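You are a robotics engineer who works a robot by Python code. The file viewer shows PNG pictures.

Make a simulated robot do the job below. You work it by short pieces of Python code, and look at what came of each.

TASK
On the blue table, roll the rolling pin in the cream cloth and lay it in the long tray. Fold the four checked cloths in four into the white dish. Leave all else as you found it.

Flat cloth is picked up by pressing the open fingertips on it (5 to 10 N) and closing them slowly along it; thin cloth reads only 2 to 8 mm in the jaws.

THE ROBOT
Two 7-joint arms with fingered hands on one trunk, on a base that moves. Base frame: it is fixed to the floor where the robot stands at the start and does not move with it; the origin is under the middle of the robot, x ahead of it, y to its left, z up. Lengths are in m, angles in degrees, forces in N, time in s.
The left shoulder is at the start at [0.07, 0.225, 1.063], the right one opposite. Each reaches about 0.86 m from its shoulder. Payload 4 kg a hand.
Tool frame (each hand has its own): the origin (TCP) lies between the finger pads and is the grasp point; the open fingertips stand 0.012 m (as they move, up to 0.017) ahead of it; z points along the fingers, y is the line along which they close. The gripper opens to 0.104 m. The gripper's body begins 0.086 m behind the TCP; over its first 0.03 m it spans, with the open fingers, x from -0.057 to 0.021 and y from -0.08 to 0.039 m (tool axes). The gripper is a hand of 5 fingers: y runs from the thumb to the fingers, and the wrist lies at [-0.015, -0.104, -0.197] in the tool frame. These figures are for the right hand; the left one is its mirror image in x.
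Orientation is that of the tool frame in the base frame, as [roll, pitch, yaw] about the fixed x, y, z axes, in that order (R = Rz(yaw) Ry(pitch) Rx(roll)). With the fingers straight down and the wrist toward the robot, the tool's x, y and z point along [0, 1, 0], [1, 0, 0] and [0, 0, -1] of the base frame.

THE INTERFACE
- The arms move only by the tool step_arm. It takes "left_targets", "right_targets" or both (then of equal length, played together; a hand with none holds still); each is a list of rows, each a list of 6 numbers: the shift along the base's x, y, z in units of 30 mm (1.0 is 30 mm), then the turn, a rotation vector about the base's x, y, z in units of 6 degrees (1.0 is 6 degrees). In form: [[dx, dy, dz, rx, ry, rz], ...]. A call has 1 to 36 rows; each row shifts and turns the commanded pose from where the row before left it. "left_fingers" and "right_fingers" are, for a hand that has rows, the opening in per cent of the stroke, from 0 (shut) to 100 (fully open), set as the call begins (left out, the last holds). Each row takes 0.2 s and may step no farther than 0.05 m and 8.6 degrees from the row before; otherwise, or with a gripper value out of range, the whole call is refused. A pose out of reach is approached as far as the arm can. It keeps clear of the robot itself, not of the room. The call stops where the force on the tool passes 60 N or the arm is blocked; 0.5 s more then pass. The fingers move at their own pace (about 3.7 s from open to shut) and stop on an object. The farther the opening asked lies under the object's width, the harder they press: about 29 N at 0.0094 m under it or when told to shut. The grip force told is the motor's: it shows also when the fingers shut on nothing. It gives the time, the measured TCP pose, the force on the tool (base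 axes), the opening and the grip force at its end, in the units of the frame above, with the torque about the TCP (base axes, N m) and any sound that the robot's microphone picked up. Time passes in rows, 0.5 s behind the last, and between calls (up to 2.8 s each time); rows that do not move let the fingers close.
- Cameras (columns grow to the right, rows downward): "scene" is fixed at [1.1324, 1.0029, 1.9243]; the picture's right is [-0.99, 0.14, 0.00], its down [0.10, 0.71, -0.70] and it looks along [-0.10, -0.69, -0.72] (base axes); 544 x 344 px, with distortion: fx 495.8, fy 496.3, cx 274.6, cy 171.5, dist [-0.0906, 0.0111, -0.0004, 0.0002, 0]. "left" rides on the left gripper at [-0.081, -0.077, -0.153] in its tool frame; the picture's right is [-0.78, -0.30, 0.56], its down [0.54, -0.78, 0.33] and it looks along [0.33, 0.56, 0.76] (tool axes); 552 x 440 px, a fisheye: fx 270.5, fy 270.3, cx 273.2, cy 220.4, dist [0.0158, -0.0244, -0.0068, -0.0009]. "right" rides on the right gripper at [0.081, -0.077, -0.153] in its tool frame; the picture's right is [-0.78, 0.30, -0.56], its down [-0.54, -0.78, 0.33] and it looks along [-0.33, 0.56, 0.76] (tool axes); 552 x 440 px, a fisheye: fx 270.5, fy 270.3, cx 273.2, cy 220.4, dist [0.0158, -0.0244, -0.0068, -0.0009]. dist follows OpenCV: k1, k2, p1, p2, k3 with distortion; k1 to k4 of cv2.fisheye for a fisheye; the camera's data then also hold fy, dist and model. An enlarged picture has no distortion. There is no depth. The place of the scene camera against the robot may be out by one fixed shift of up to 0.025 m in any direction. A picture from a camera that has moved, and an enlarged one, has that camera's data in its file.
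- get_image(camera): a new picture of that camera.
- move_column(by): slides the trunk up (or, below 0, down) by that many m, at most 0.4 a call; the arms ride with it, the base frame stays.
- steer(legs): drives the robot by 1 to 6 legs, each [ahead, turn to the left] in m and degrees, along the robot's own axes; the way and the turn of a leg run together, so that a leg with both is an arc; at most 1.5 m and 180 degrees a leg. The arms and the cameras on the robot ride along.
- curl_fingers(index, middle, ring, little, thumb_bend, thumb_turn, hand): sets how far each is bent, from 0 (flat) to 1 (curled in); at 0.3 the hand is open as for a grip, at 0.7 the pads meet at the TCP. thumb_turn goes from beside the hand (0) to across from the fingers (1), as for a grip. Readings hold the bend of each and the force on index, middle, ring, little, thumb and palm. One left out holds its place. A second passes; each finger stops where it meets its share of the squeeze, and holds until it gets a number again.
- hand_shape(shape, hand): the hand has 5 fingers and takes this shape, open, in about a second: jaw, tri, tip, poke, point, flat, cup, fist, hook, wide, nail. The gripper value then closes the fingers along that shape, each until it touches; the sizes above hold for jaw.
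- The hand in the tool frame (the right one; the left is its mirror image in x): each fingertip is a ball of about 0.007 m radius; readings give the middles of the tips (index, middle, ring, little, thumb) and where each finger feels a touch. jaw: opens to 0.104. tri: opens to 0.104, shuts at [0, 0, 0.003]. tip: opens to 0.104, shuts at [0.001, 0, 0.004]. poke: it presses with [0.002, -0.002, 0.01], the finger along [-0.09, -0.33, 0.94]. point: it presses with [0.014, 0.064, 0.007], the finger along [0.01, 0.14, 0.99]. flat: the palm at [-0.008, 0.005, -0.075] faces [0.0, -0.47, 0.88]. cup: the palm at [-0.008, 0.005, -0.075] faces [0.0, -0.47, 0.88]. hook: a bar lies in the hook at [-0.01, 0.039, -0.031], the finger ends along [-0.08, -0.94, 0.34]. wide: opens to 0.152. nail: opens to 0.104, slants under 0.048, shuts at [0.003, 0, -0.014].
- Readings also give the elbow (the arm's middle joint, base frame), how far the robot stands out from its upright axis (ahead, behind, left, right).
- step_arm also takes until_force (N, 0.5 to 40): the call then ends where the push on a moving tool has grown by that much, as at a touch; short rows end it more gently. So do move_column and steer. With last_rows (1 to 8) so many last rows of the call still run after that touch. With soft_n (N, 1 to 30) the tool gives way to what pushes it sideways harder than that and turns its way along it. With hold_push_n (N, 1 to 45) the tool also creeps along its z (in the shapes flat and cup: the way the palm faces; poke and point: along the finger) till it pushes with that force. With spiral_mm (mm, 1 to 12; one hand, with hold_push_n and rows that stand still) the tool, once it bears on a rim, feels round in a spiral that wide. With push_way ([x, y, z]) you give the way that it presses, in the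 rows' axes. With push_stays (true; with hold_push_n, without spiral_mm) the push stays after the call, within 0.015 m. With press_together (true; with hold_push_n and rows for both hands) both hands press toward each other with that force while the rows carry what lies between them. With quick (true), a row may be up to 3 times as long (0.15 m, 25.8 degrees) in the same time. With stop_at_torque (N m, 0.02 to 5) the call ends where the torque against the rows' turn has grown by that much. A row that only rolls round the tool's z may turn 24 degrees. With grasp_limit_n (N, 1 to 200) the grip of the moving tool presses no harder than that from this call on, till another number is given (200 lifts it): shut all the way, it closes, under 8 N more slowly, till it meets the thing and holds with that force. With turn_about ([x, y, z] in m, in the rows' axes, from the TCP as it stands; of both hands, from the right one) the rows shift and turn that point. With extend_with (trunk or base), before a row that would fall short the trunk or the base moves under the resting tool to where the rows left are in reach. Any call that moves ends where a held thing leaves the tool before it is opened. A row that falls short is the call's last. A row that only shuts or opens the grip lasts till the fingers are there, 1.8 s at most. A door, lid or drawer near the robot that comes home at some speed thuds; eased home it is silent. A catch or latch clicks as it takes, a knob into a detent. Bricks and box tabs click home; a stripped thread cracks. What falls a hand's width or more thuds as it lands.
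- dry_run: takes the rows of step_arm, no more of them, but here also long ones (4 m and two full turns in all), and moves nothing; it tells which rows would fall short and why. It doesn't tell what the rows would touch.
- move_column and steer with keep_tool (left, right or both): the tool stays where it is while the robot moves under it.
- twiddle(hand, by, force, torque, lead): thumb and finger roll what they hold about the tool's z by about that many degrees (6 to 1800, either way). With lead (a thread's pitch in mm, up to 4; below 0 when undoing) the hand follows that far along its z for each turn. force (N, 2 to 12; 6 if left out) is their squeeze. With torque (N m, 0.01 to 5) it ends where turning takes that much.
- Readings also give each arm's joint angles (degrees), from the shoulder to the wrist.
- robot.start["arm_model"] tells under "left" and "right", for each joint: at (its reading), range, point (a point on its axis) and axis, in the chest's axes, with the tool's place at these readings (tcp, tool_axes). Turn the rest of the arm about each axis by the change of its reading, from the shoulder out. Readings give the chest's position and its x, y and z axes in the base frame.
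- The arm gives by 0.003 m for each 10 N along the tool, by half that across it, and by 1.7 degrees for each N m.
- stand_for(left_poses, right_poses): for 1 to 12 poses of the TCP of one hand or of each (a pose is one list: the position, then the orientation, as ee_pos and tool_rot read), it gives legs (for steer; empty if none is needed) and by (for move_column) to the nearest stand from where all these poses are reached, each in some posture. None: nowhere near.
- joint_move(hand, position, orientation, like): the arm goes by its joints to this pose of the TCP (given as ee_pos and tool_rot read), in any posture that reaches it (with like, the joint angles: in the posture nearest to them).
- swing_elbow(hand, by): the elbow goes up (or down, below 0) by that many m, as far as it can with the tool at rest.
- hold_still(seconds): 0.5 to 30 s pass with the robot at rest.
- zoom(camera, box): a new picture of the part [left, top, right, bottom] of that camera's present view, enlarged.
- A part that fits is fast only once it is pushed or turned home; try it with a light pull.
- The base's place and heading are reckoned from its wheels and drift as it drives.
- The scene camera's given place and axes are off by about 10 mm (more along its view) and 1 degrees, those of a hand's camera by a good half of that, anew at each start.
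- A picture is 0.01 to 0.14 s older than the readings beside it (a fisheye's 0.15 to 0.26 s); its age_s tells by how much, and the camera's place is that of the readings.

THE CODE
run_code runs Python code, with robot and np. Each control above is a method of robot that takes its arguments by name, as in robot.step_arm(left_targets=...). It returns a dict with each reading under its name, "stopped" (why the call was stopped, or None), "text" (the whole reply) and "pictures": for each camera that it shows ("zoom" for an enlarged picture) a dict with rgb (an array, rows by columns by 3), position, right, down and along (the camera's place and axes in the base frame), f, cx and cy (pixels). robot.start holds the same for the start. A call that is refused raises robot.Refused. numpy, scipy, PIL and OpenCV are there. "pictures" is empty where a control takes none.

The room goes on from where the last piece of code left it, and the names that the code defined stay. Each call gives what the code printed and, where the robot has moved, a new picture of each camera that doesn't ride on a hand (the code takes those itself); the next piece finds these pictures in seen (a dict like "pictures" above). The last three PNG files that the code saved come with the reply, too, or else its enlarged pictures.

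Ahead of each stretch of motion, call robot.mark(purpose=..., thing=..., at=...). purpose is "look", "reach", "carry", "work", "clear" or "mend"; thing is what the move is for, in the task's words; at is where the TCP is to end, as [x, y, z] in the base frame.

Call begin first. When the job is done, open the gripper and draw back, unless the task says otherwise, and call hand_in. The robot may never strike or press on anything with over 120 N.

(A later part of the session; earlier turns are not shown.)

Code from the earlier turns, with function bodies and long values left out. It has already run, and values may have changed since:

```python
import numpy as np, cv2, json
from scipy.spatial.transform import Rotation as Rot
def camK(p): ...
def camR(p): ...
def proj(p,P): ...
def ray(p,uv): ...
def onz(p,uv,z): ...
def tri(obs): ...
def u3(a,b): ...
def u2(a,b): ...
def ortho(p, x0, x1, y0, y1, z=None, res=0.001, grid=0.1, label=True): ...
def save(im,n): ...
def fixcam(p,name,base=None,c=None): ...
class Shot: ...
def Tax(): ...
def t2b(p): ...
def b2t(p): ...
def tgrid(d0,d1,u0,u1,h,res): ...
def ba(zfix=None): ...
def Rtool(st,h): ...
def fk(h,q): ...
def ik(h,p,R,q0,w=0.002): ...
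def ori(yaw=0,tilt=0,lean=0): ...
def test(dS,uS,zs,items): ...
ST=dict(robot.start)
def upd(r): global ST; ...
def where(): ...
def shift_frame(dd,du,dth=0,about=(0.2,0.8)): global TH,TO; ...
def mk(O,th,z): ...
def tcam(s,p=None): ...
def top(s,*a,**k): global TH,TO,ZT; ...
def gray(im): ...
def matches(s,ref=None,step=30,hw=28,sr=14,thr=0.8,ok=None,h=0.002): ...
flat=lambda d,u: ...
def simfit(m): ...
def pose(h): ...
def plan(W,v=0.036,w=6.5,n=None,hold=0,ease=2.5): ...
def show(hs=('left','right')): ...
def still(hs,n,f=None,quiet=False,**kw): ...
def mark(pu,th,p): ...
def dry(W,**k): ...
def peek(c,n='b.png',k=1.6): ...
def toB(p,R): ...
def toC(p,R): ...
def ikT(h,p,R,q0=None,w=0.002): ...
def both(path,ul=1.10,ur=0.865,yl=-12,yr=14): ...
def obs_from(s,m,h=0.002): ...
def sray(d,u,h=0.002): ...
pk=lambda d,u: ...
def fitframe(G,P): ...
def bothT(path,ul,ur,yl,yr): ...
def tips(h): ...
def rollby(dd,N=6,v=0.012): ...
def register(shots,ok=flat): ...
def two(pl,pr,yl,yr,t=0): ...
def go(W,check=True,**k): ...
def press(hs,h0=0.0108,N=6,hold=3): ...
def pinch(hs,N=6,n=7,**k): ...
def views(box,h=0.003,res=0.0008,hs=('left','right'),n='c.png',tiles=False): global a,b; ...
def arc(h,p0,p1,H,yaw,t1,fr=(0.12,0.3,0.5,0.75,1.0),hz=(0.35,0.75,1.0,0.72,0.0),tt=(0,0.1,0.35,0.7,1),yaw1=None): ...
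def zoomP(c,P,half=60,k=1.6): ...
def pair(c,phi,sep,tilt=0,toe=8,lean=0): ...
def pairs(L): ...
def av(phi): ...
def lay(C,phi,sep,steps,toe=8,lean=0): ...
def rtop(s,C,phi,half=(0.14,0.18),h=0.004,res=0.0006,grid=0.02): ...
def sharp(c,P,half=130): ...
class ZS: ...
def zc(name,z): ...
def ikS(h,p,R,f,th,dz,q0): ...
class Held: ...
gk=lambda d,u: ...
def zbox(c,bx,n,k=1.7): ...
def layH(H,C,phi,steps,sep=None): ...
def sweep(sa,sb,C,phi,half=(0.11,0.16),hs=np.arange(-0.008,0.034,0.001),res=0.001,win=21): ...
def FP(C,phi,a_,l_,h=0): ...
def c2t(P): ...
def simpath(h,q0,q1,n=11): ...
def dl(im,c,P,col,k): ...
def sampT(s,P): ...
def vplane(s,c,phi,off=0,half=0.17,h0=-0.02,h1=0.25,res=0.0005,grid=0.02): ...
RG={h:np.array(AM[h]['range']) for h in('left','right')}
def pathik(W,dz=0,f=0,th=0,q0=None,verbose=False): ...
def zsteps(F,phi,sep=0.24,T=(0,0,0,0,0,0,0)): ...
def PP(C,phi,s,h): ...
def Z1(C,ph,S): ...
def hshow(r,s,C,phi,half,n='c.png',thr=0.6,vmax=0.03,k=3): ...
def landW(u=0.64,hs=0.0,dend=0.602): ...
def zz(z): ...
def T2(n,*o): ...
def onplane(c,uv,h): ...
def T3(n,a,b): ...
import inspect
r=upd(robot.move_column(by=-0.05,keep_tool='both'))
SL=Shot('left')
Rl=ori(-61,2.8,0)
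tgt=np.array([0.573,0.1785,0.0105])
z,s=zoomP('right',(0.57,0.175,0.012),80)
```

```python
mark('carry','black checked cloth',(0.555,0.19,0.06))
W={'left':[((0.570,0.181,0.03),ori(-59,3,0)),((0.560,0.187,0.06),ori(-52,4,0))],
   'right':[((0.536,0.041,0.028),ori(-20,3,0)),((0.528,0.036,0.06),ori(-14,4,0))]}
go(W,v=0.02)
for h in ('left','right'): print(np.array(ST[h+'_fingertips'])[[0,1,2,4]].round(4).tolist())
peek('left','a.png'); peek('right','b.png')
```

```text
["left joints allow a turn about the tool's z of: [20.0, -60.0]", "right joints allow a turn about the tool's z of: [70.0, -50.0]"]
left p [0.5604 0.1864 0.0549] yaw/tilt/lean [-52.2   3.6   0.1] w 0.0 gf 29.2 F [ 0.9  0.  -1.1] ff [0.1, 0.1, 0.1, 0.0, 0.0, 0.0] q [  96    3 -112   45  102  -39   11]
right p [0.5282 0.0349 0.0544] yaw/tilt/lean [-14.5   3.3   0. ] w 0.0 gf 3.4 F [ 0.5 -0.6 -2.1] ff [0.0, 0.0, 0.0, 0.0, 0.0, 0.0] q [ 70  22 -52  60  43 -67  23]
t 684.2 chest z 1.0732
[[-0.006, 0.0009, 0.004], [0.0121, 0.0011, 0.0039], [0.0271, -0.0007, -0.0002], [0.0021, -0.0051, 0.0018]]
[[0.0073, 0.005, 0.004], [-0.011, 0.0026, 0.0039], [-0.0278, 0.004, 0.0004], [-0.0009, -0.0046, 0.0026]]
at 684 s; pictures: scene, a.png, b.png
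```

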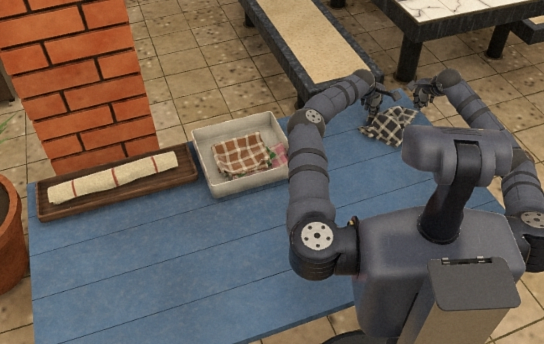

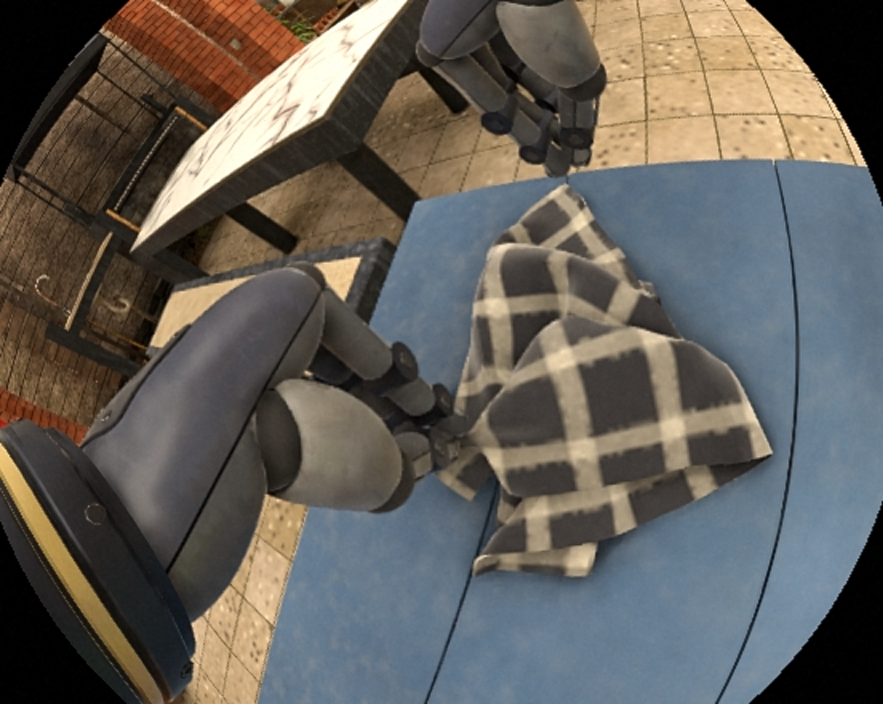

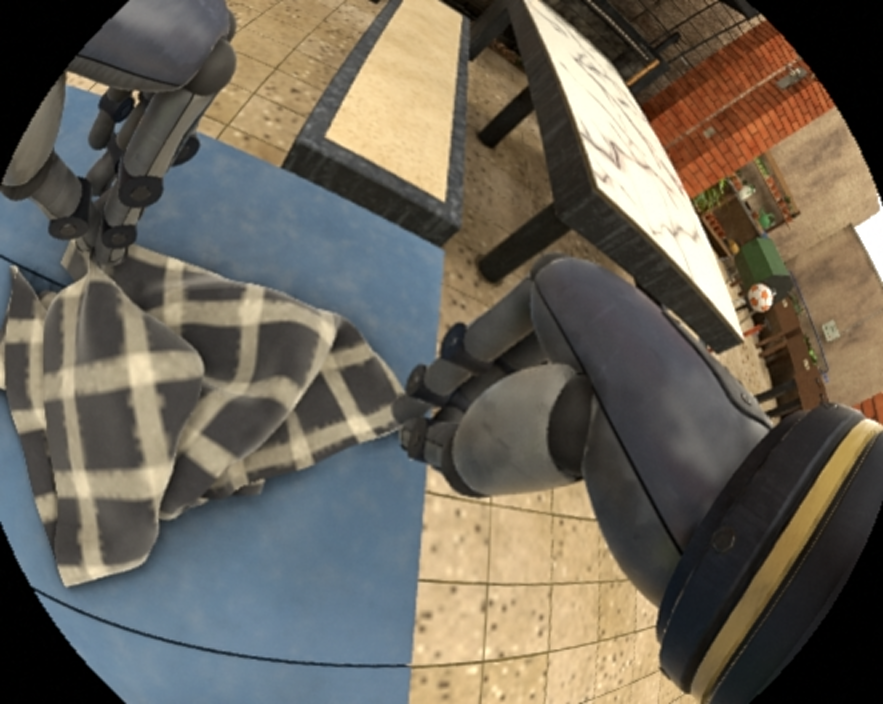

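```python
SL=Shot('left'); SR=Shot('right')
a=top(SL,0.46,0.62,-0.02,0.14,h=0.004,res=0.00025,grid=0.02)
b=top(SR,0.46,0.62,-0.02,0.14,h=0.004,res=0.00025,grid=0.02)
save(np.hstack([a,b]),'a.png')
z,s=zoomP('right',(0.54,0.06,0.005),80); save(cv2.resize(z['rgb'],None,fx=1.5,fy=1.5),'b.png')
z,s=zoomP('left',(0.54,0.06,0.005),70); save(cv2.resize(z['rgb'],None,fx=1.5,fy=1.5),'c.png')
```

```text
at 684 s; pictures: a.png, b.png, c.png
```

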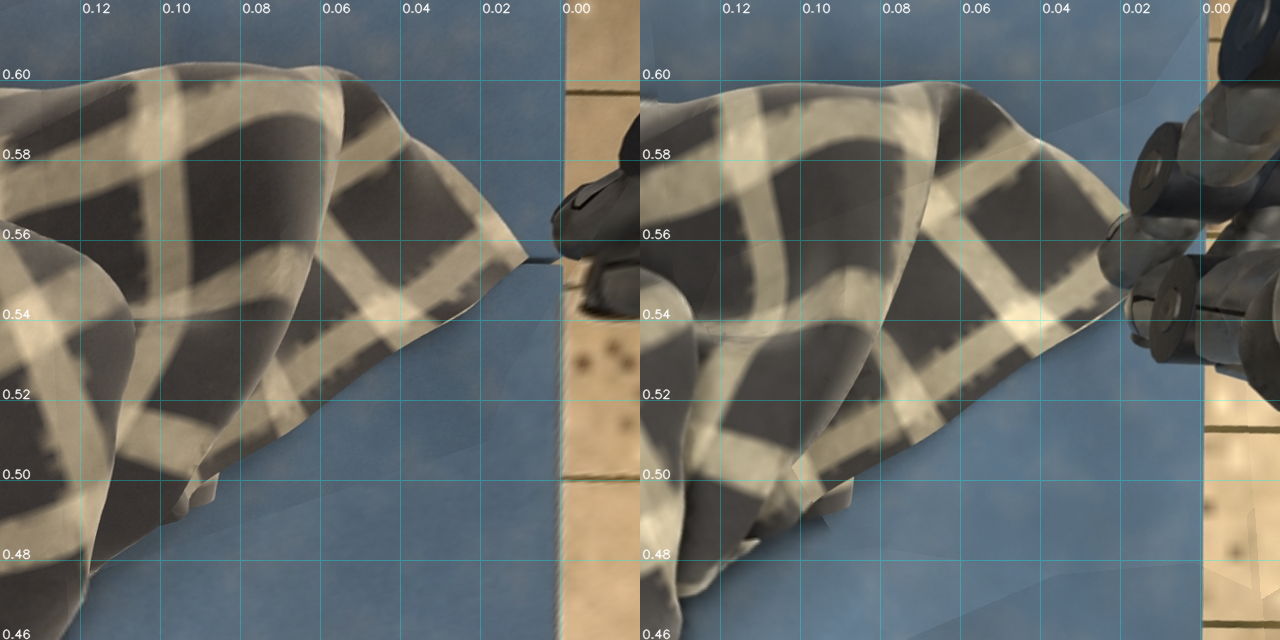

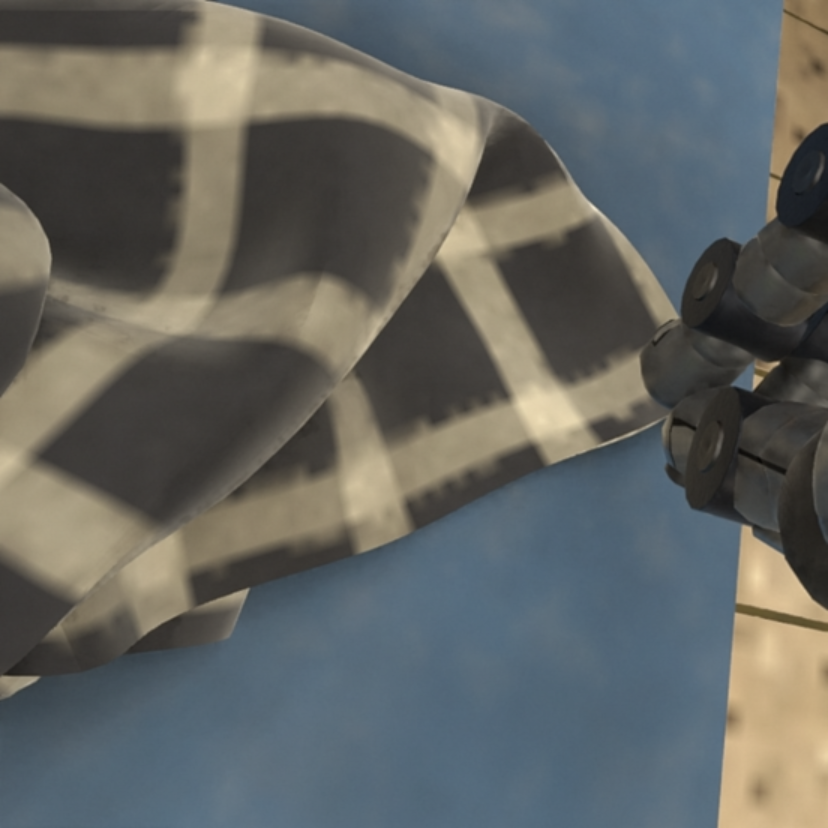

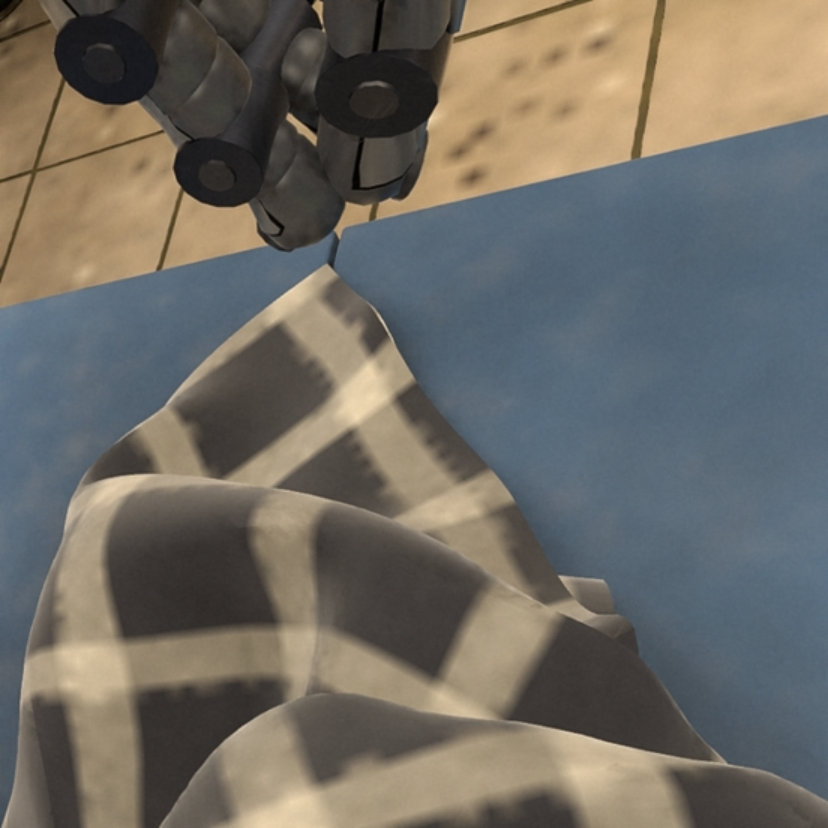

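```python
C=(0.55,0.06); half=(0.07,0.08)
r=sweep(SL,SR,C,0,half=half,hs=np.arange(-0.004,0.056,0.001),res=0.0005,win=25)
hshow(r,SL,C,0,half,'c.png',vmax=0.04)
a=top(SL,0.48,0.62,-0.02,0.12,h=0.014,res=0.00025,grid=0.02)
b=top(SR,0.48,0.62,-0.02,0.12,h=0.014,res=0.00025,grid=0.02)
save(np.hstack([a,b]),'a.png')
```

```text
at 684 s; pictures: c.png, a.png
```

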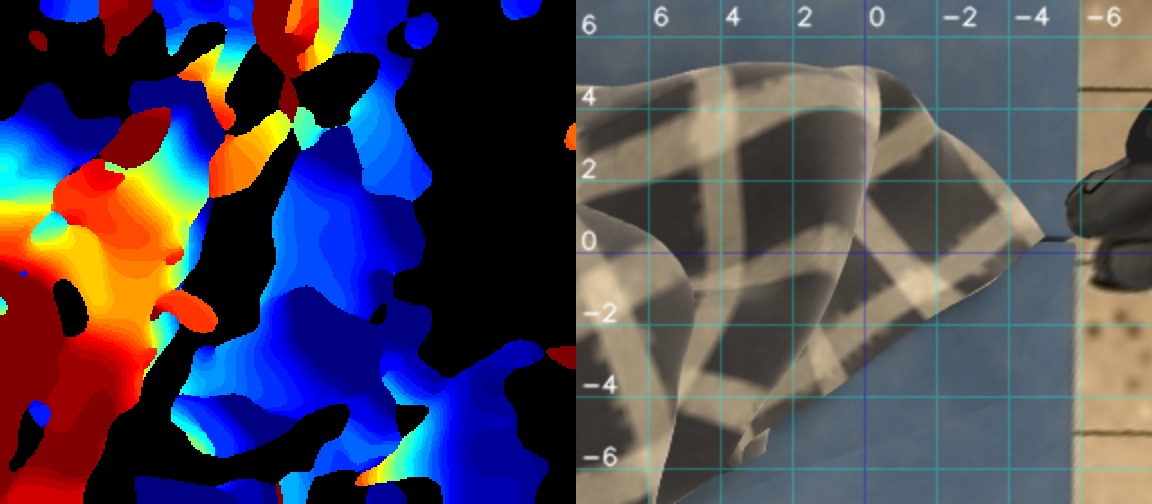

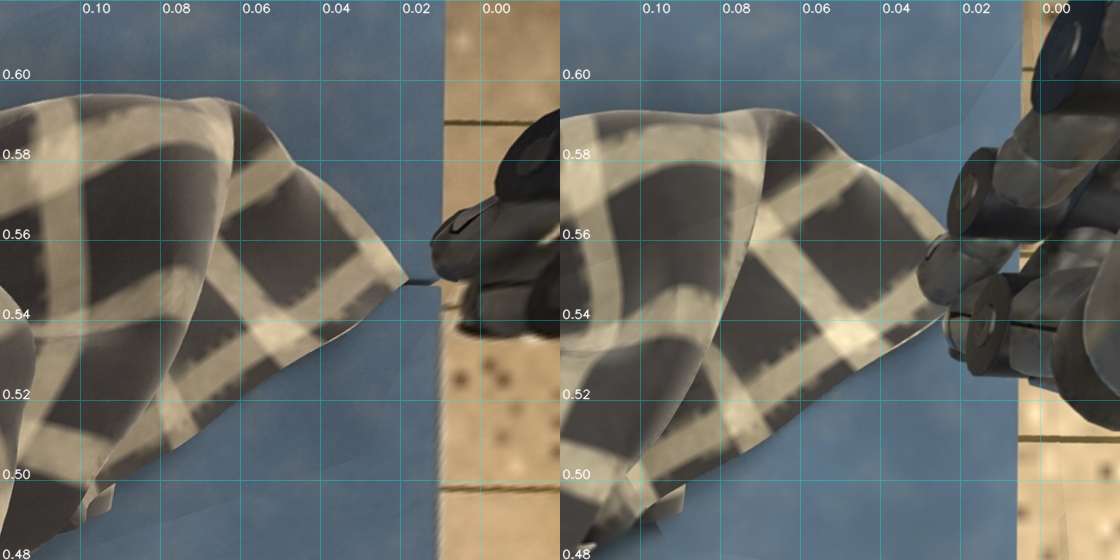

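```python
Rr=ori(-3,1.8,-1)
pr=np.array([0.559,0.053,0.0145])
mark('mend','black checked cloth',pr)
go({'right':[((0.548,0.044,0.052),ori(-7,2.5,-0.5)),((0.558,0.051,0.035),Rr),(pr,Rr)]},f={'right':32},n=9)
press(['right'],0.0105,7)
print(tips('right'))
z,s=zoomP('right',(0.555,0.055,0.005),80); save(cv2.resize(z['rgb'],None,fx=1.5,fy=1.5),'b.png')
```

```text
["right joints allow a turn about the tool's z of: [60.0, -20.0]"]
right p [0.5592 0.0537 0.0144] yaw/tilt/lean [-2.9  1.9 -1. ] w 0.0338 gf 0.1 F [-1.2 -0.2 -0.9] ff [0.1, 0.0, 0.0, 0.0, 0.0, 0.0] q [ 72  14 -51  42  50 -58   3]
t 686.4 chest z 1.0732
["right joints allow a turn about the tool's z of: [60.0, -20.0]"]
right p [0.559  0.0543 0.0118] yaw/tilt/lean [-2.9  1.9 -1. ] w 0.0315 gf 0.0 F [ 0.1 -0.4  7.9] ff [0.0, 0.0, 0.0, 0.0, 0.0, 0.0] q [ 71  13 -51  41  50 -58   2]
t 688.0 chest z 1.0732
[[0.5829 0.0593 0.0085]
 [0.5827 0.0421 0.0088]
 [0.5823 0.0251 0.0129]
 [0.5823 0.0108 0.0248]
 [0.5349 0.0544 0.0077]]
at 688 s; pictures: scene, b.png
```

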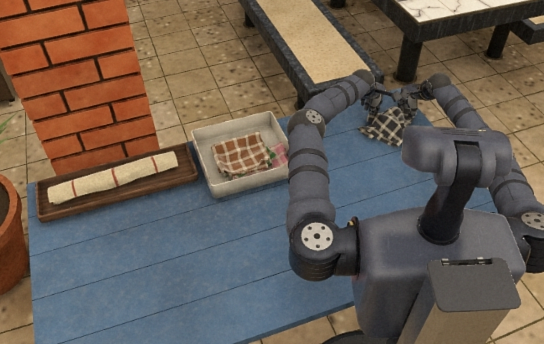

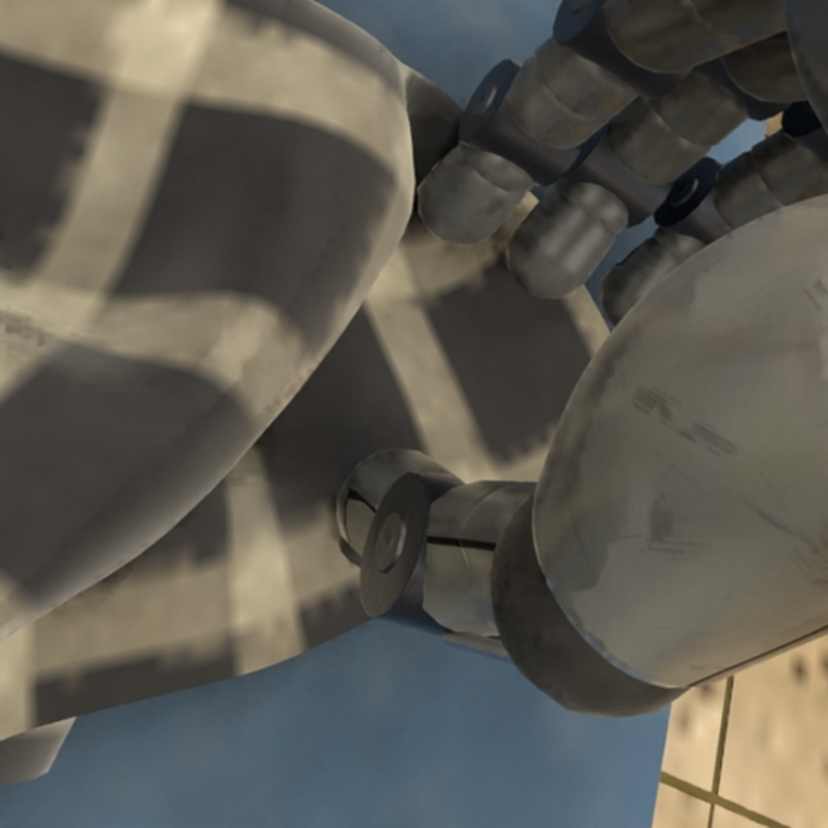

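```python
mark('work','black checked cloth',(0.559,0.054,0.011))
rv=Tax()@(av(-3+90)*0.7)/6   # about the hand's left axis: lowers the finger side
print(np.round(rv,3), Rot.from_rotvec(np.radians(av(87)*0.7)).apply(av(-3)*0.024))
r=upd(robot.step_arm(right_targets=[[0,0,0,*rv]]+[[0]*6]*8,right_fingers=0,hold_push_n=7)); show(['right'])
print(np.array(ST['right_fingertips'])[[0,1,2,4]].round(4).tolist())
z,s=zoomP('right',(0.555,0.055,0.005),80); save(cv2.resize(z['rgb'],None,fx=1.5,fy=1.5),'b.png')
```

```text
[0.116 0.015 0.   ] [ 0.024  -0.0013 -0.0003]
right p [0.5593 0.0535 0.0118] yaw/tilt/lean [-2.9  1.3 -0.8] w 0.0 gf 28.8 F [ 0.2 -2.5  8.5] ff [0.0, 0.0, 0.0, 0.0, 0.0, 0.1] q [ 72  13 -51  40  50 -58   2]
t 690.3 chest z 1.0732
[[0.0054, 0.0032, 0.0039], [-0.007, 0.0032, 0.0044], [-0.0278, 0.0007, 0.0008], [0.0005, -0.008, 0.0043]]
at 690 s; pictures: scene, b.png
```

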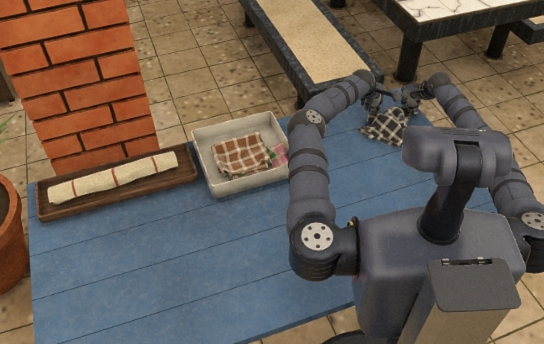

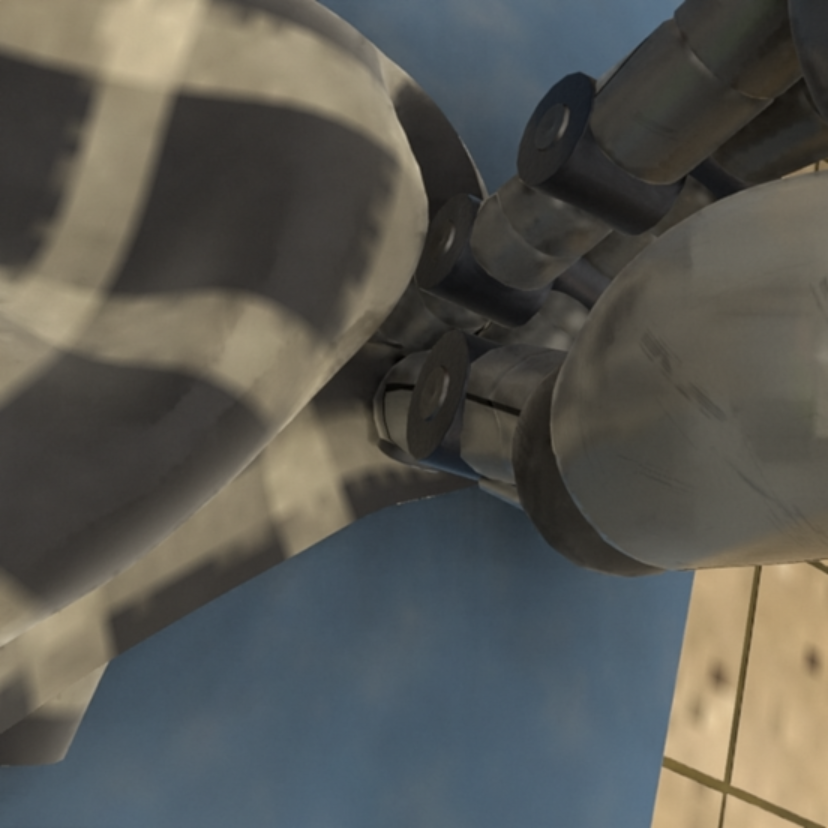

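```python
mark('carry','black checked cloth',(0.53,0.22,0.13))
W={'left':[((0.558,0.190,0.07),ori(-50,4,0)),((0.548,0.205,0.10),ori(-44,6,0)),((0.535,0.225,0.13),ori(-40,8,0))],
   'right':[((0.557,0.053,0.04),ori(-3,2,-0.5)),((0.535,0.062,0.09),ori(-3,5,0)),((0.495,0.082,0.13),ori(-3,8,0))]}
print(pathik(W))
go(W,v=0.025)
for h in ('left','right'): print(np.array(ST[h+'_fingertips'])[[0,1,2,4]].round(4).tolist())
peek('left','a.png'); peek('right','b.png')
```

```text
{'left': (np.float64(28.0), 0.0), 'right': (np.float64(40.0), 0.0)}
["left joints allow a turn about the tool's z of: [70.0, -80.0]", "right joints allow a turn about the tool's z of: [110.0, -70.0]"]
left p [0.5345 0.2248 0.1299] yaw/tilt/lean [-40.    7.8  -0.1] w 0.0 gf 29.6 F [ 1.4 -1.5 -0.5] ff [0.0, 0.0, 0.0, 0.0, 0.0, 0.1] q [ 111   12 -118   72   84  -40   50]
right p [0.495  0.082  0.1243] yaw/tilt/lean [-3.1  7.8 -0.3] w 0.0 gf 29.0 F [ 0.7 -1.  -1.4] ff [0.1, 0.0, 0.0, 0.0, 0.0, 0.0] q [ 70  28 -48  78  48 -73  20]
t 693.3 chest z 1.073
[[-0.006, 0.0021, 0.0038], [0.0121, 0.0011, 0.0039], [0.0271, -0.0007, -0.0002], [0.0021, -0.0051, 0.0018]]
[[0.0054, 0.0032, 0.0039], [-0.0058, 0.0047, 0.0053], [-0.0278, 0.0007, 0.0008], [0.0005, -0.008, 0.0043]]
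at 693 s; pictures: scene, a.png, b.png
```

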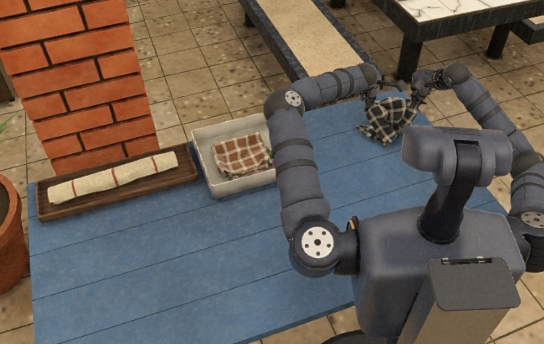

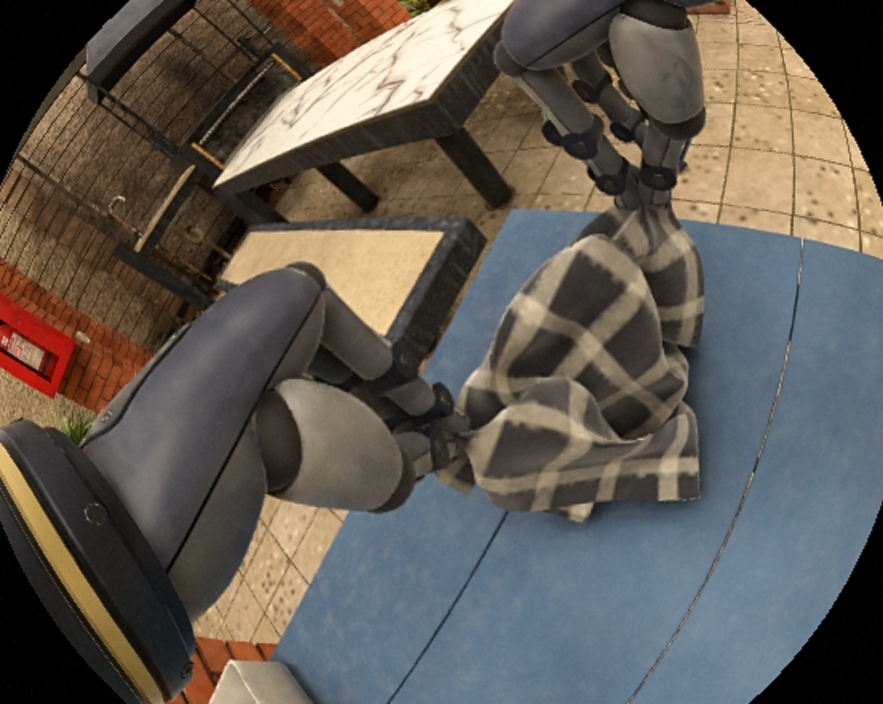

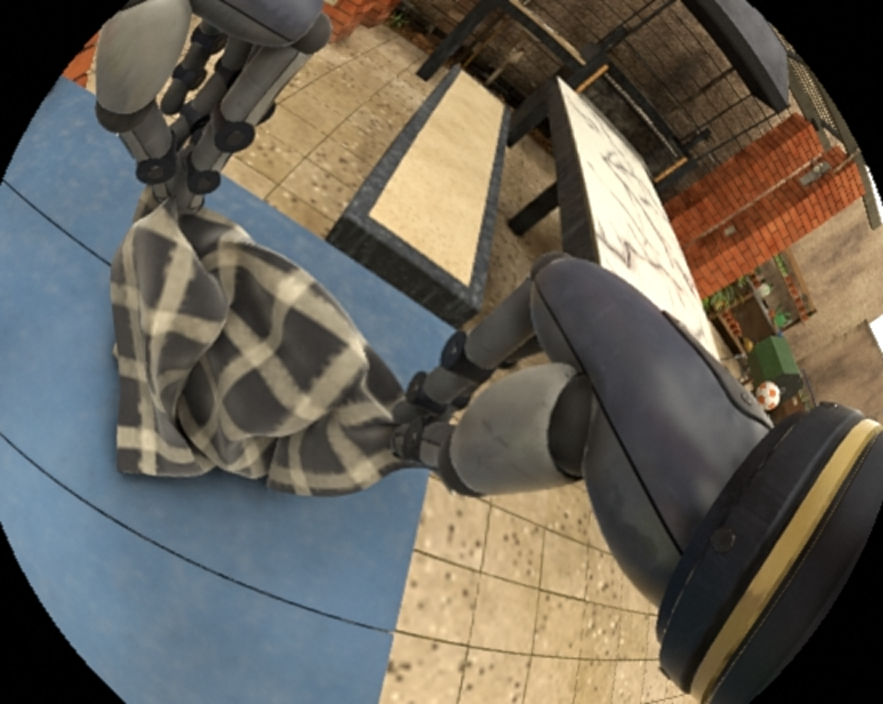

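```python
mark('carry','black checked cloth',(0.535,0.225,0.42))
r=upd(robot.move_column(by=0.29)); print(r['stopped']); show(); print(b2t(ST['left_elbow']),b2t(ST['right_elbow']))
peek('left','a.png'); peek('right','b.png'); peek('scene','c.png',2.2)
```

```text
None
left p [0.5346 0.225  0.4186] yaw/tilt/lean [-40.    7.8  -0.1] w 0.0 gf 29.4 F [ 0.4  0.2 -0.2] ff [0.1, 0.0, 0.0, 0.0, 0.1, 0.0] q [ 111   12 -119   72   84  -40   50]
right p [0.4951 0.0823 0.4131] yaw/tilt/lean [-3.   7.8 -0.3] w 0.0 gf 29.2 F [-0.9 -1.6 -1.5] ff [0.1, 0.0, 0.0, 0.0, 0.0, 0.0] q [ 70  28 -49  78  48 -73  20]
t 697.4 chest z 1.3649
[0.326  0.5992 0.67  ] [0.0883 0.0025 0.471 ]
at 698 s; pictures: scene, a.png, b.png, c.png
```

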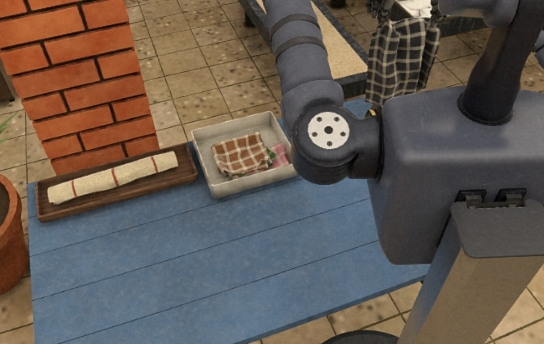

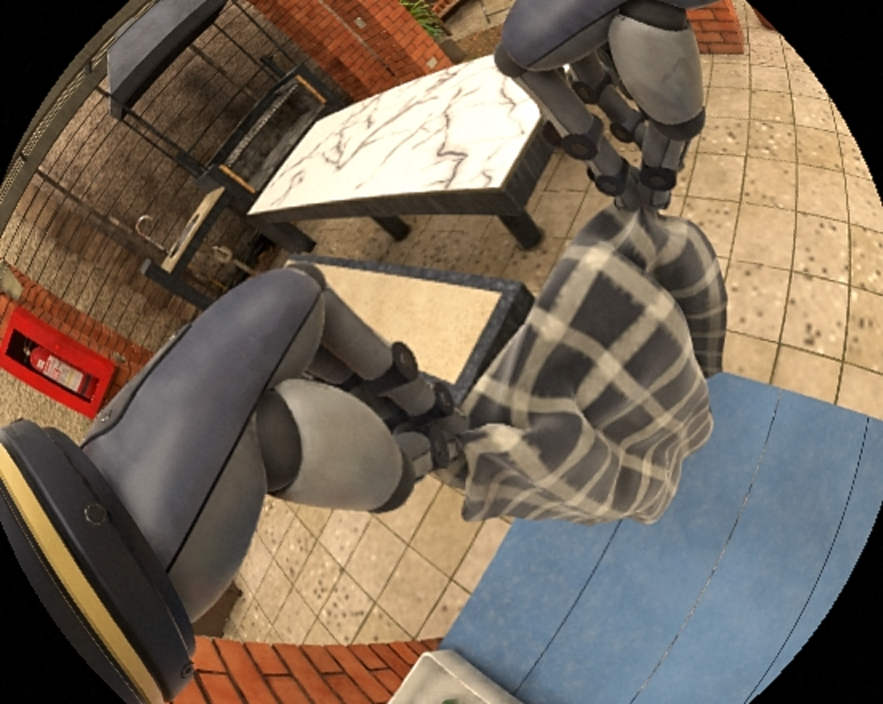

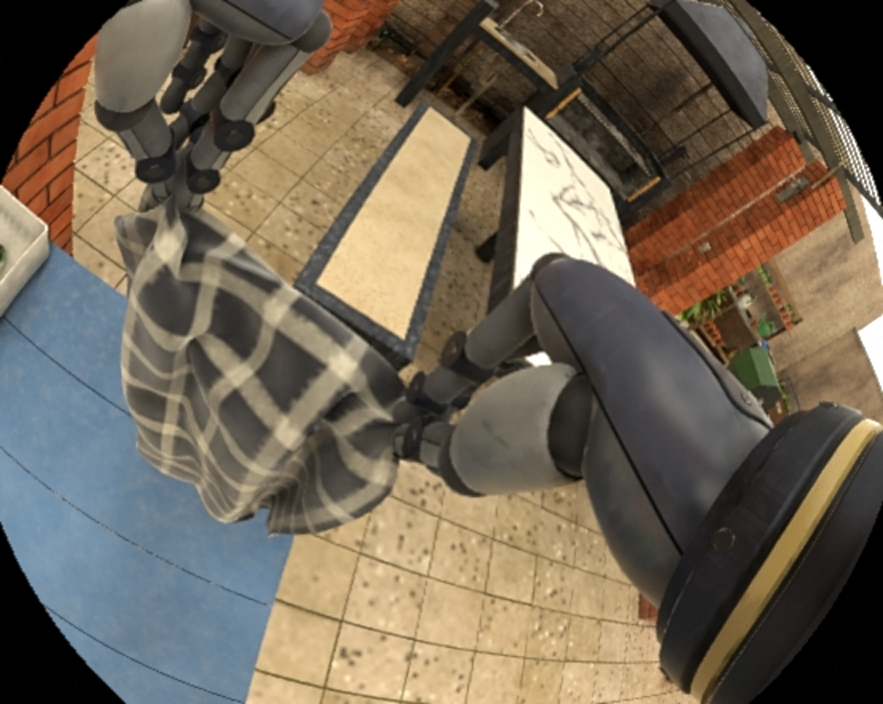

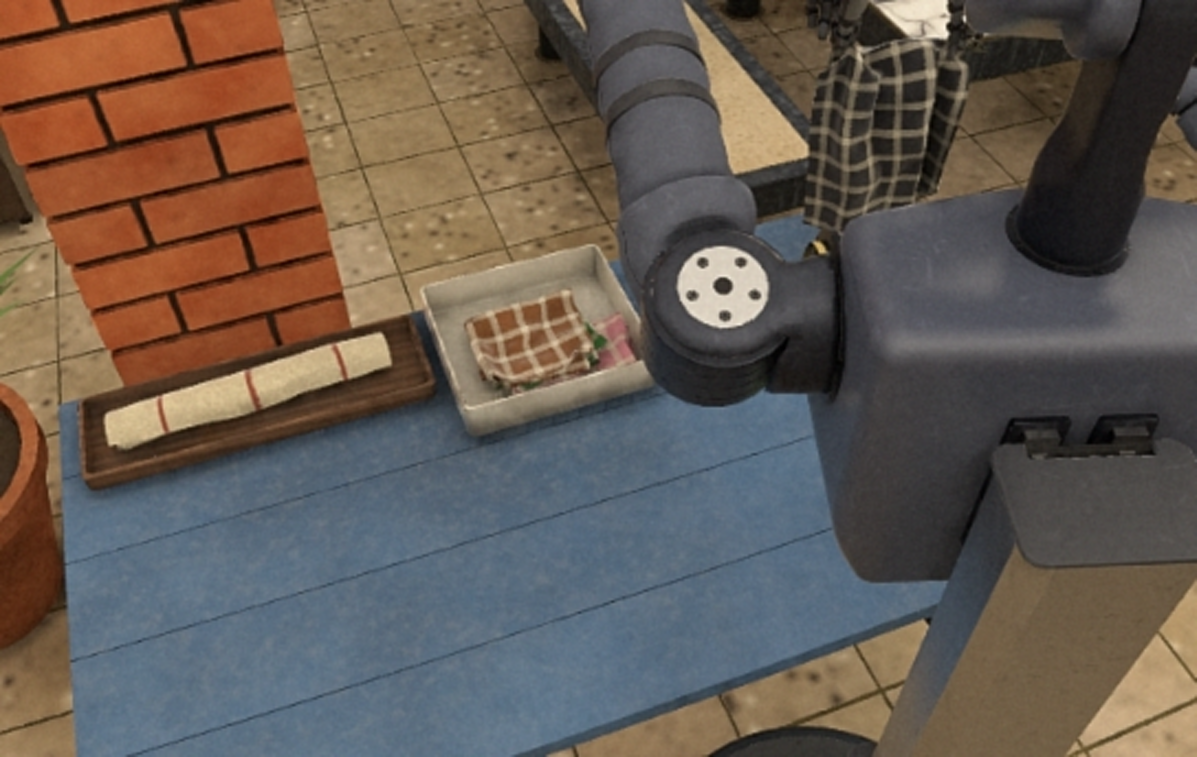

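```python
H=Held(); print(H.c,H.phi,H.sep)
SL=Shot('left'); SR=Shot('right'); SS=Shot('scene')
ims=[vplane(s,H.c[:2] if False else H.c,H.phi,0,0.16,0.08,0.45,0.0006) for s in (SL,SR,SS)]
save(np.hstack(ims),'a.png')
z,s=zoomP('scene',(H.c[0],H.c[1],0.32),70); save(cv2.resize(z['rgb'],None,fx=1.7,fy=1.7),'b.png')
z,s=zoomP('left',(H.c[0],H.c[1],0.39),130); save(cv2.resize(z['rgb'],None,fx=1.6,fy=1.6),'c.png')
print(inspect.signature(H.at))
```

```text
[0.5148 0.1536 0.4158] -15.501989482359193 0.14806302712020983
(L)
at 700 s; pictures: a.png, b.png, c.png
```

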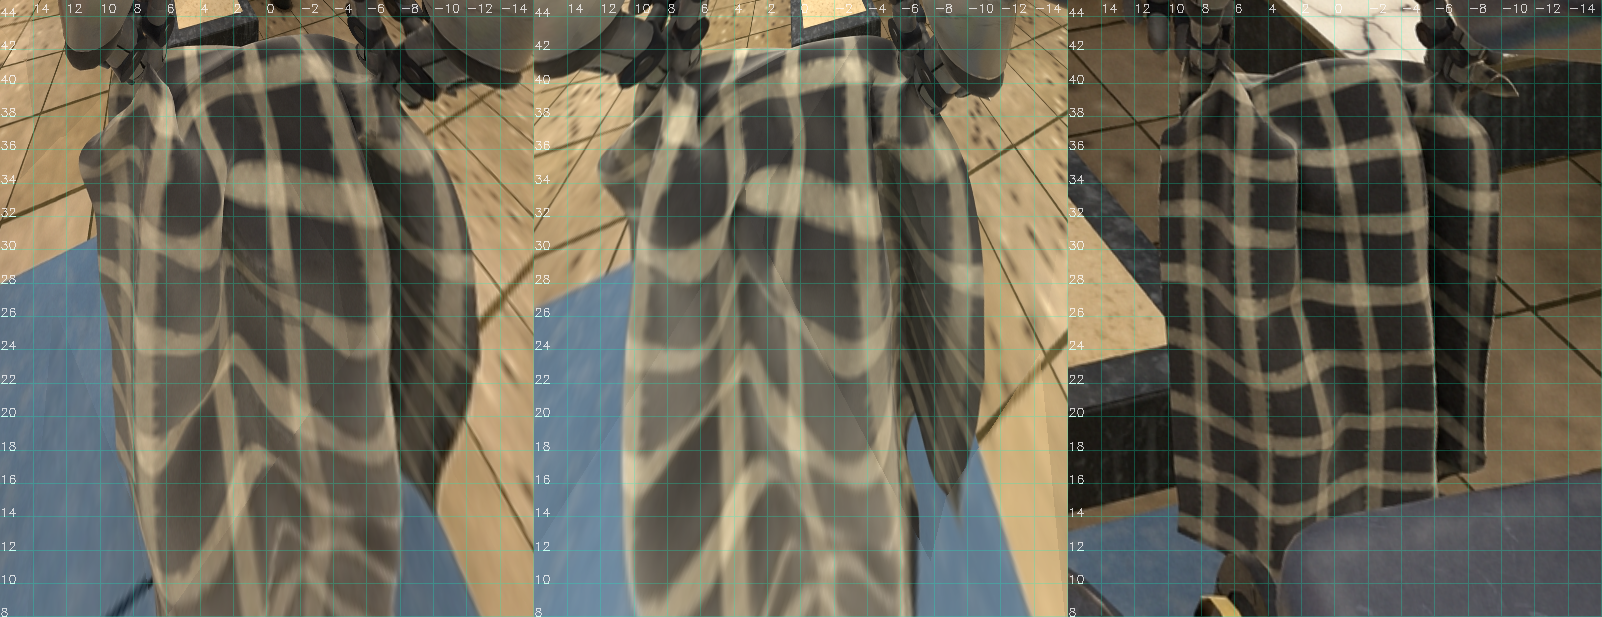

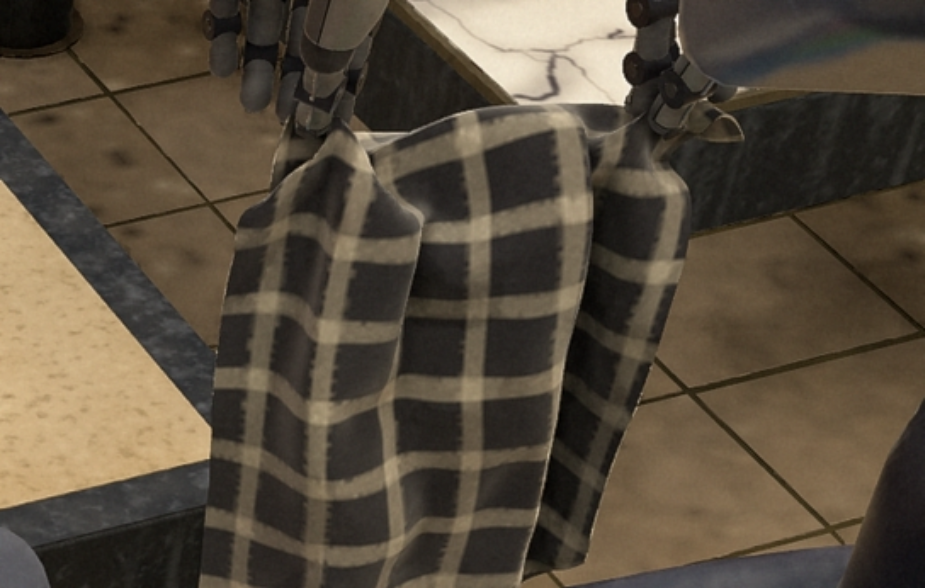

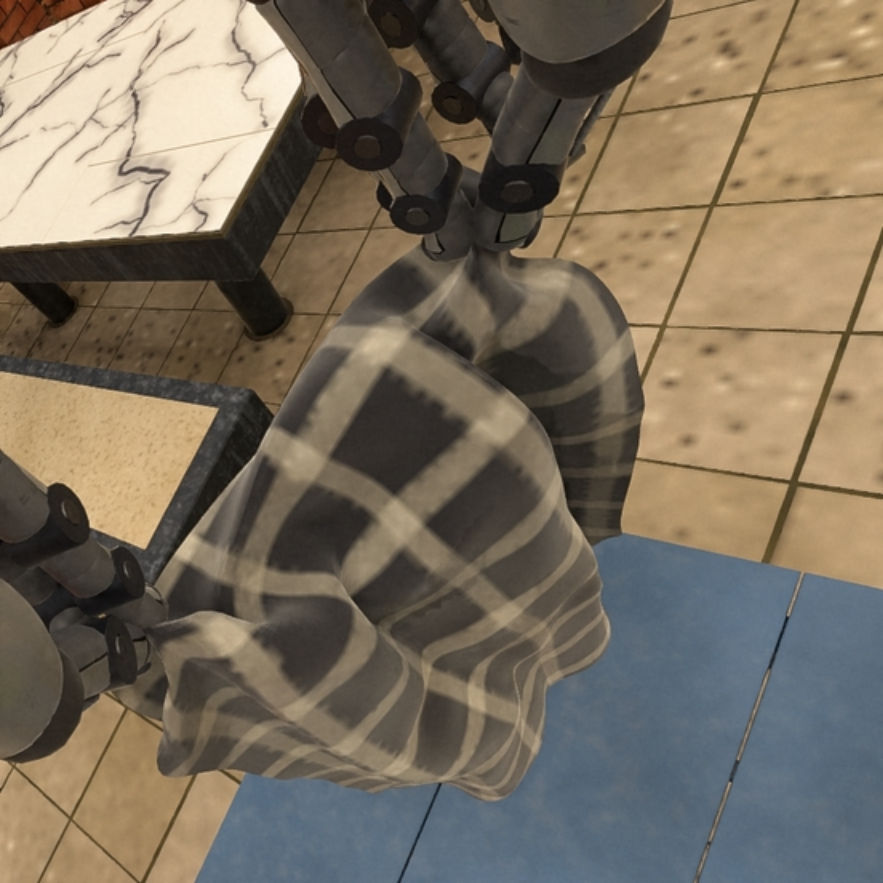

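```python
show(); print(where())
H=Held(); print(H.c,H.phi,H.sep)
Cl=(0.40,0.355); phiL=-40
lay=[(0,.33),(-.06,.30),(-.14,.255),(-.22,.19),(-.295,.115),(-.355,.055),(-.385,.025)]
Wt=H.at([(PP(Cl,phiL,s,h),phiL,0,0.165) for s,h in lay])
for f,th in [(0,0),(-0.055,0),(-0.055,10)]:
    for dz in (0,0.04):
        print(f,th,dz,pathik(Wt,dz=dz,f=f,th=th,q0={'left':np.array([66,7,-51,60,35,-59,19.]),'right':np.array(ST['right_joint angles'])}))
print([ (np.round(p,3).tolist()) for p,R in Wt['left']]); print([ (np.round(p,3).tolist()) for p,R in Wt['right']])
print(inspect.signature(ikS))
```

```text
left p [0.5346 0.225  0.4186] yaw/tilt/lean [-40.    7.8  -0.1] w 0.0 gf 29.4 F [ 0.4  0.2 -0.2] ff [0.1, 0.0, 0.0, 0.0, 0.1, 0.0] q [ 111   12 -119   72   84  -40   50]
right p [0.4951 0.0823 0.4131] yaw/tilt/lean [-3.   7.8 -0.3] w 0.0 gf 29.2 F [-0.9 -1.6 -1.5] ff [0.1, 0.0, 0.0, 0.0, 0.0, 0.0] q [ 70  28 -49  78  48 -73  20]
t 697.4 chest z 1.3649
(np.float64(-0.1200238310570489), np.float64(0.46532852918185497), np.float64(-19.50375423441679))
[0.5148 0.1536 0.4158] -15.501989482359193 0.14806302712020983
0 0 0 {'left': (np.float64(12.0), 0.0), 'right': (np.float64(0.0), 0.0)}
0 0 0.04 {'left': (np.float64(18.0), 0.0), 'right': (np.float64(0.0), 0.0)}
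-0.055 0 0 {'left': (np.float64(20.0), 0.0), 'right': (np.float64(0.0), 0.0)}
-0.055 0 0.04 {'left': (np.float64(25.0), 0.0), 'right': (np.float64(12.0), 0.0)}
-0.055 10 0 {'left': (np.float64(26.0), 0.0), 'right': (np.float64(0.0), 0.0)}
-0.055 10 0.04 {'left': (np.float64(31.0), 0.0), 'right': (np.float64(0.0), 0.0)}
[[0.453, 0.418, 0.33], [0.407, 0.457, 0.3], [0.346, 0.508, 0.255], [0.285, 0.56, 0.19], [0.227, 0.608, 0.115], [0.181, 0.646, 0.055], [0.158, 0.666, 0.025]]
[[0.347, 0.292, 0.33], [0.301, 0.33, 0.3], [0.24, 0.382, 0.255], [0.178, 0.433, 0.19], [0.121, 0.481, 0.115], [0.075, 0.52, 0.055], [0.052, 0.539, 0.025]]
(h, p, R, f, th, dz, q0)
at 700 s; pictures: none, as the robot has not moved
```

```python
q0={'left':np.array([66,7,-51,60,35,-59,19.]),'right':np.array(ST['right_joint angles'])}
print(RG['right'].tolist())
for Cl,phiL in [((0.40,0.355),-40),((0.42,0.34),-40),((0.43,0.33),-35),((0.41,0.31),-45)]:
    for dt in (0,-6):
        Wt=H.at([(PP(Cl,phiL,s,h),phiL,dt*min(1,-s/0.3),0.165) for s,h in lay])
        for f,th,dz in [(-0.06,0,0.05),(-0.06,10,0.05),(-0.09,10,0.05)]:
            o=pathik(Wt,dz=dz,f=f,th=th,q0=q0)
            print(Cl,phiL,dt,(f,th,dz),{k:(float(v[0]),v[1]) for k,v in o.items()})
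Wt=H.at([(PP((0.40,0.355),-40,s,h),-40,0,0.165) for s,h in lay])
pathik(Wt,dz=0.05,f=-0.06,th=10,q0=q0,verbose=True)
```

```text
[[-66.0, 170.0], [-23.0, 147.0], [-147.0, 147.0], [2.0, 144.0], [-164.0, 164.0], [-115.0, 115.0], [-172.0, 172.0]]
(0.4, 0.355) -40 0 (-0.06, 0, 0.05) {'left': (28.0, 0.0), 'right': (12.0, 0.0)}
(0.4, 0.355) -40 0 (-0.06, 10, 0.05) {'left': (34.0, 0.0), 'right': (10.0, 0.0)}
(0.4, 0.355) -40 0 (-0.09, 10, 0.05) {'left': (39.0, 0.0), 'right': (12.0, 0.0)}
(0.4, 0.355) -40 -6 (-0.06, 0, 0.05) {'left': (28.0, 0.0), 'right': (15.0, 0.0)}
(0.4, 0.355) -40 -6 (-0.06, 10, 0.05) {'left': (35.0, 0.0), 'right': (12.0, 0.0)}
(0.4, 0.355) -40 -6 (-0.09, 10, 0.05) {'left': (40.0, 0.0), 'right': (15.0, 0.0)}
(0.42, 0.34) -40 0 (-0.06, 0, 0.05) {'left': (31.0, 0.0), 'right': (14.0, 0.0)}
(0.42, 0.34) -40 0 (-0.06, 10, 0.05) {'left': (37.0, 0.0), 'right': (12.0, 0.0)}
(0.42, 0.34) -40 0 (-0.09, 10, 0.05) {'left': (41.0, 0.0), 'right': (15.0, 0.0)}
(0.42, 0.34) -40 -6 (-0.06, 0, 0.05) {'left': (32.0, 0.0), 'right': (17.0, 0.0)}
(0.42, 0.34) -40 -6 (-0.06, 10, 0.05) {'left': (39.0, 0.0), 'right': (14.0, 0.0)}
(0.42, 0.34) -40 -6 (-0.09, 10, 0.05) {'left': (41.0, 0.0), 'right': (17.0, 0.0)}
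(0.43, 0.33) -35 0 (-0.06, 0, 0.05) {'left': (28.0, 0.0), 'right': (22.0, 0.0)}
(0.43, 0.33) -35 0 (-0.06, 10, 0.05) {'left': (35.0, 0.0), 'right': (22.0, 0.0)}
(0.43, 0.33) -35 0 (-0.09, 10, 0.05) {'left': (40.0, 0.0), 'right': (23.0, 0.0)}
(0.43, 0.33) -35 -6 (-0.06, 0, 0.05) {'left': (29.0, 0.0), 'right': (21.0, 0.0)}
(0.43, 0.33) -35 -6 (-0.06, 10, 0.05) {'left': (36.0, 0.0), 'right': (18.0, 0.0)}
(0.43, 0.33) -35 -6 (-0.09, 10, 0.05) {'left': (41.0, 0.0), 'right': (21.0, 0.0)}
(0.41, 0.31) -45 0 (-0.06, 0, 0.05) {'left': (34.0, 0.0), 'right': (13.0, 0.0)}
(0.41, 0.31) -45 0 (-0.06, 10, 0.05) {'left': (41.0, 0.0), 'right': (10.0, 0.0)}
(0.41, 0.31) -45 0 (-0.09, 10, 0.05) {'left': (35.0, 0.0), 'right': (13.0, 0.0)}
(0.41, 0.31) -45 -6 (-0.06, 0, 0.05) {'left': (35.0, 0.0), 'right': (15.0, 0.0)}
(0.41, 0.31) -45 -6 (-0.06, 10, 0.05) {'left': (41.0, 0.0), 'right': (13.0, 0.0)}
(0.41, 0.31) -45 -6 (-0.09, 10, 0.05) {'left': (35.0, 0.0), 'right': (16.0, 0.0)}
left [0.453 0.418 0.33 ] [ 62.  27. -63.  80.  72. -54. -13.] 0.0 0.0
left [0.407 0.457 0.3  ] [ 53.  36. -61.  93.  68. -52.  -9.] 0.0 0.0
left [0.346 0.508 0.255] [ 40.  45. -56. 105.  63. -48.  -8.] 0.0 0.0
left [0.285 0.56  0.19 ] [ 21.  52. -50. 110.  59. -40. -14.] 0.0 0.0
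left [0.227 0.608 0.115] [ 10.  58. -54. 108.  59. -23. -21.] 0.0 0.0
left [0.181 0.646 0.055] [  8.  61. -64. 101.  70.  -9. -34.] 0.0 0.0
left [0.158 0.666 0.025] [ -9.  55. -45.  96.  92. -14. -67.] 0.0 0.0
right [0.347 0.292 0.33 ] [ 80.  30. -97. 111.  34. -91. 103.] 0.0 0.0
right [0.301 0.33  0.3  ] [  78.   25. -103.  116.   31.  -97.  112.] 0.0 0.0
right [0.24  0.382 0.255] [  71.   16. -108.  118.   26. -105.  123.] 0.0 0.0
right [0.178 0.433 0.19 ] [ -7.  -3. -53. 112. -48. -90.  61.] 0.0 0.0
right [0.121 0.481 0.115] [-12.  -2. -61.  99. -55. -85.  77.] 0.0 0.0
right [0.075 0.52  0.055] [-13.  -5. -67.  84. -59. -82.  92.] 0.0 0.0
right [0.052 0.539 0.025] [-12.  -7. -70.  74. -60. -82.  99.] 0.0 0.0
at 700 s; pictures: none, as the robot has not moved
```

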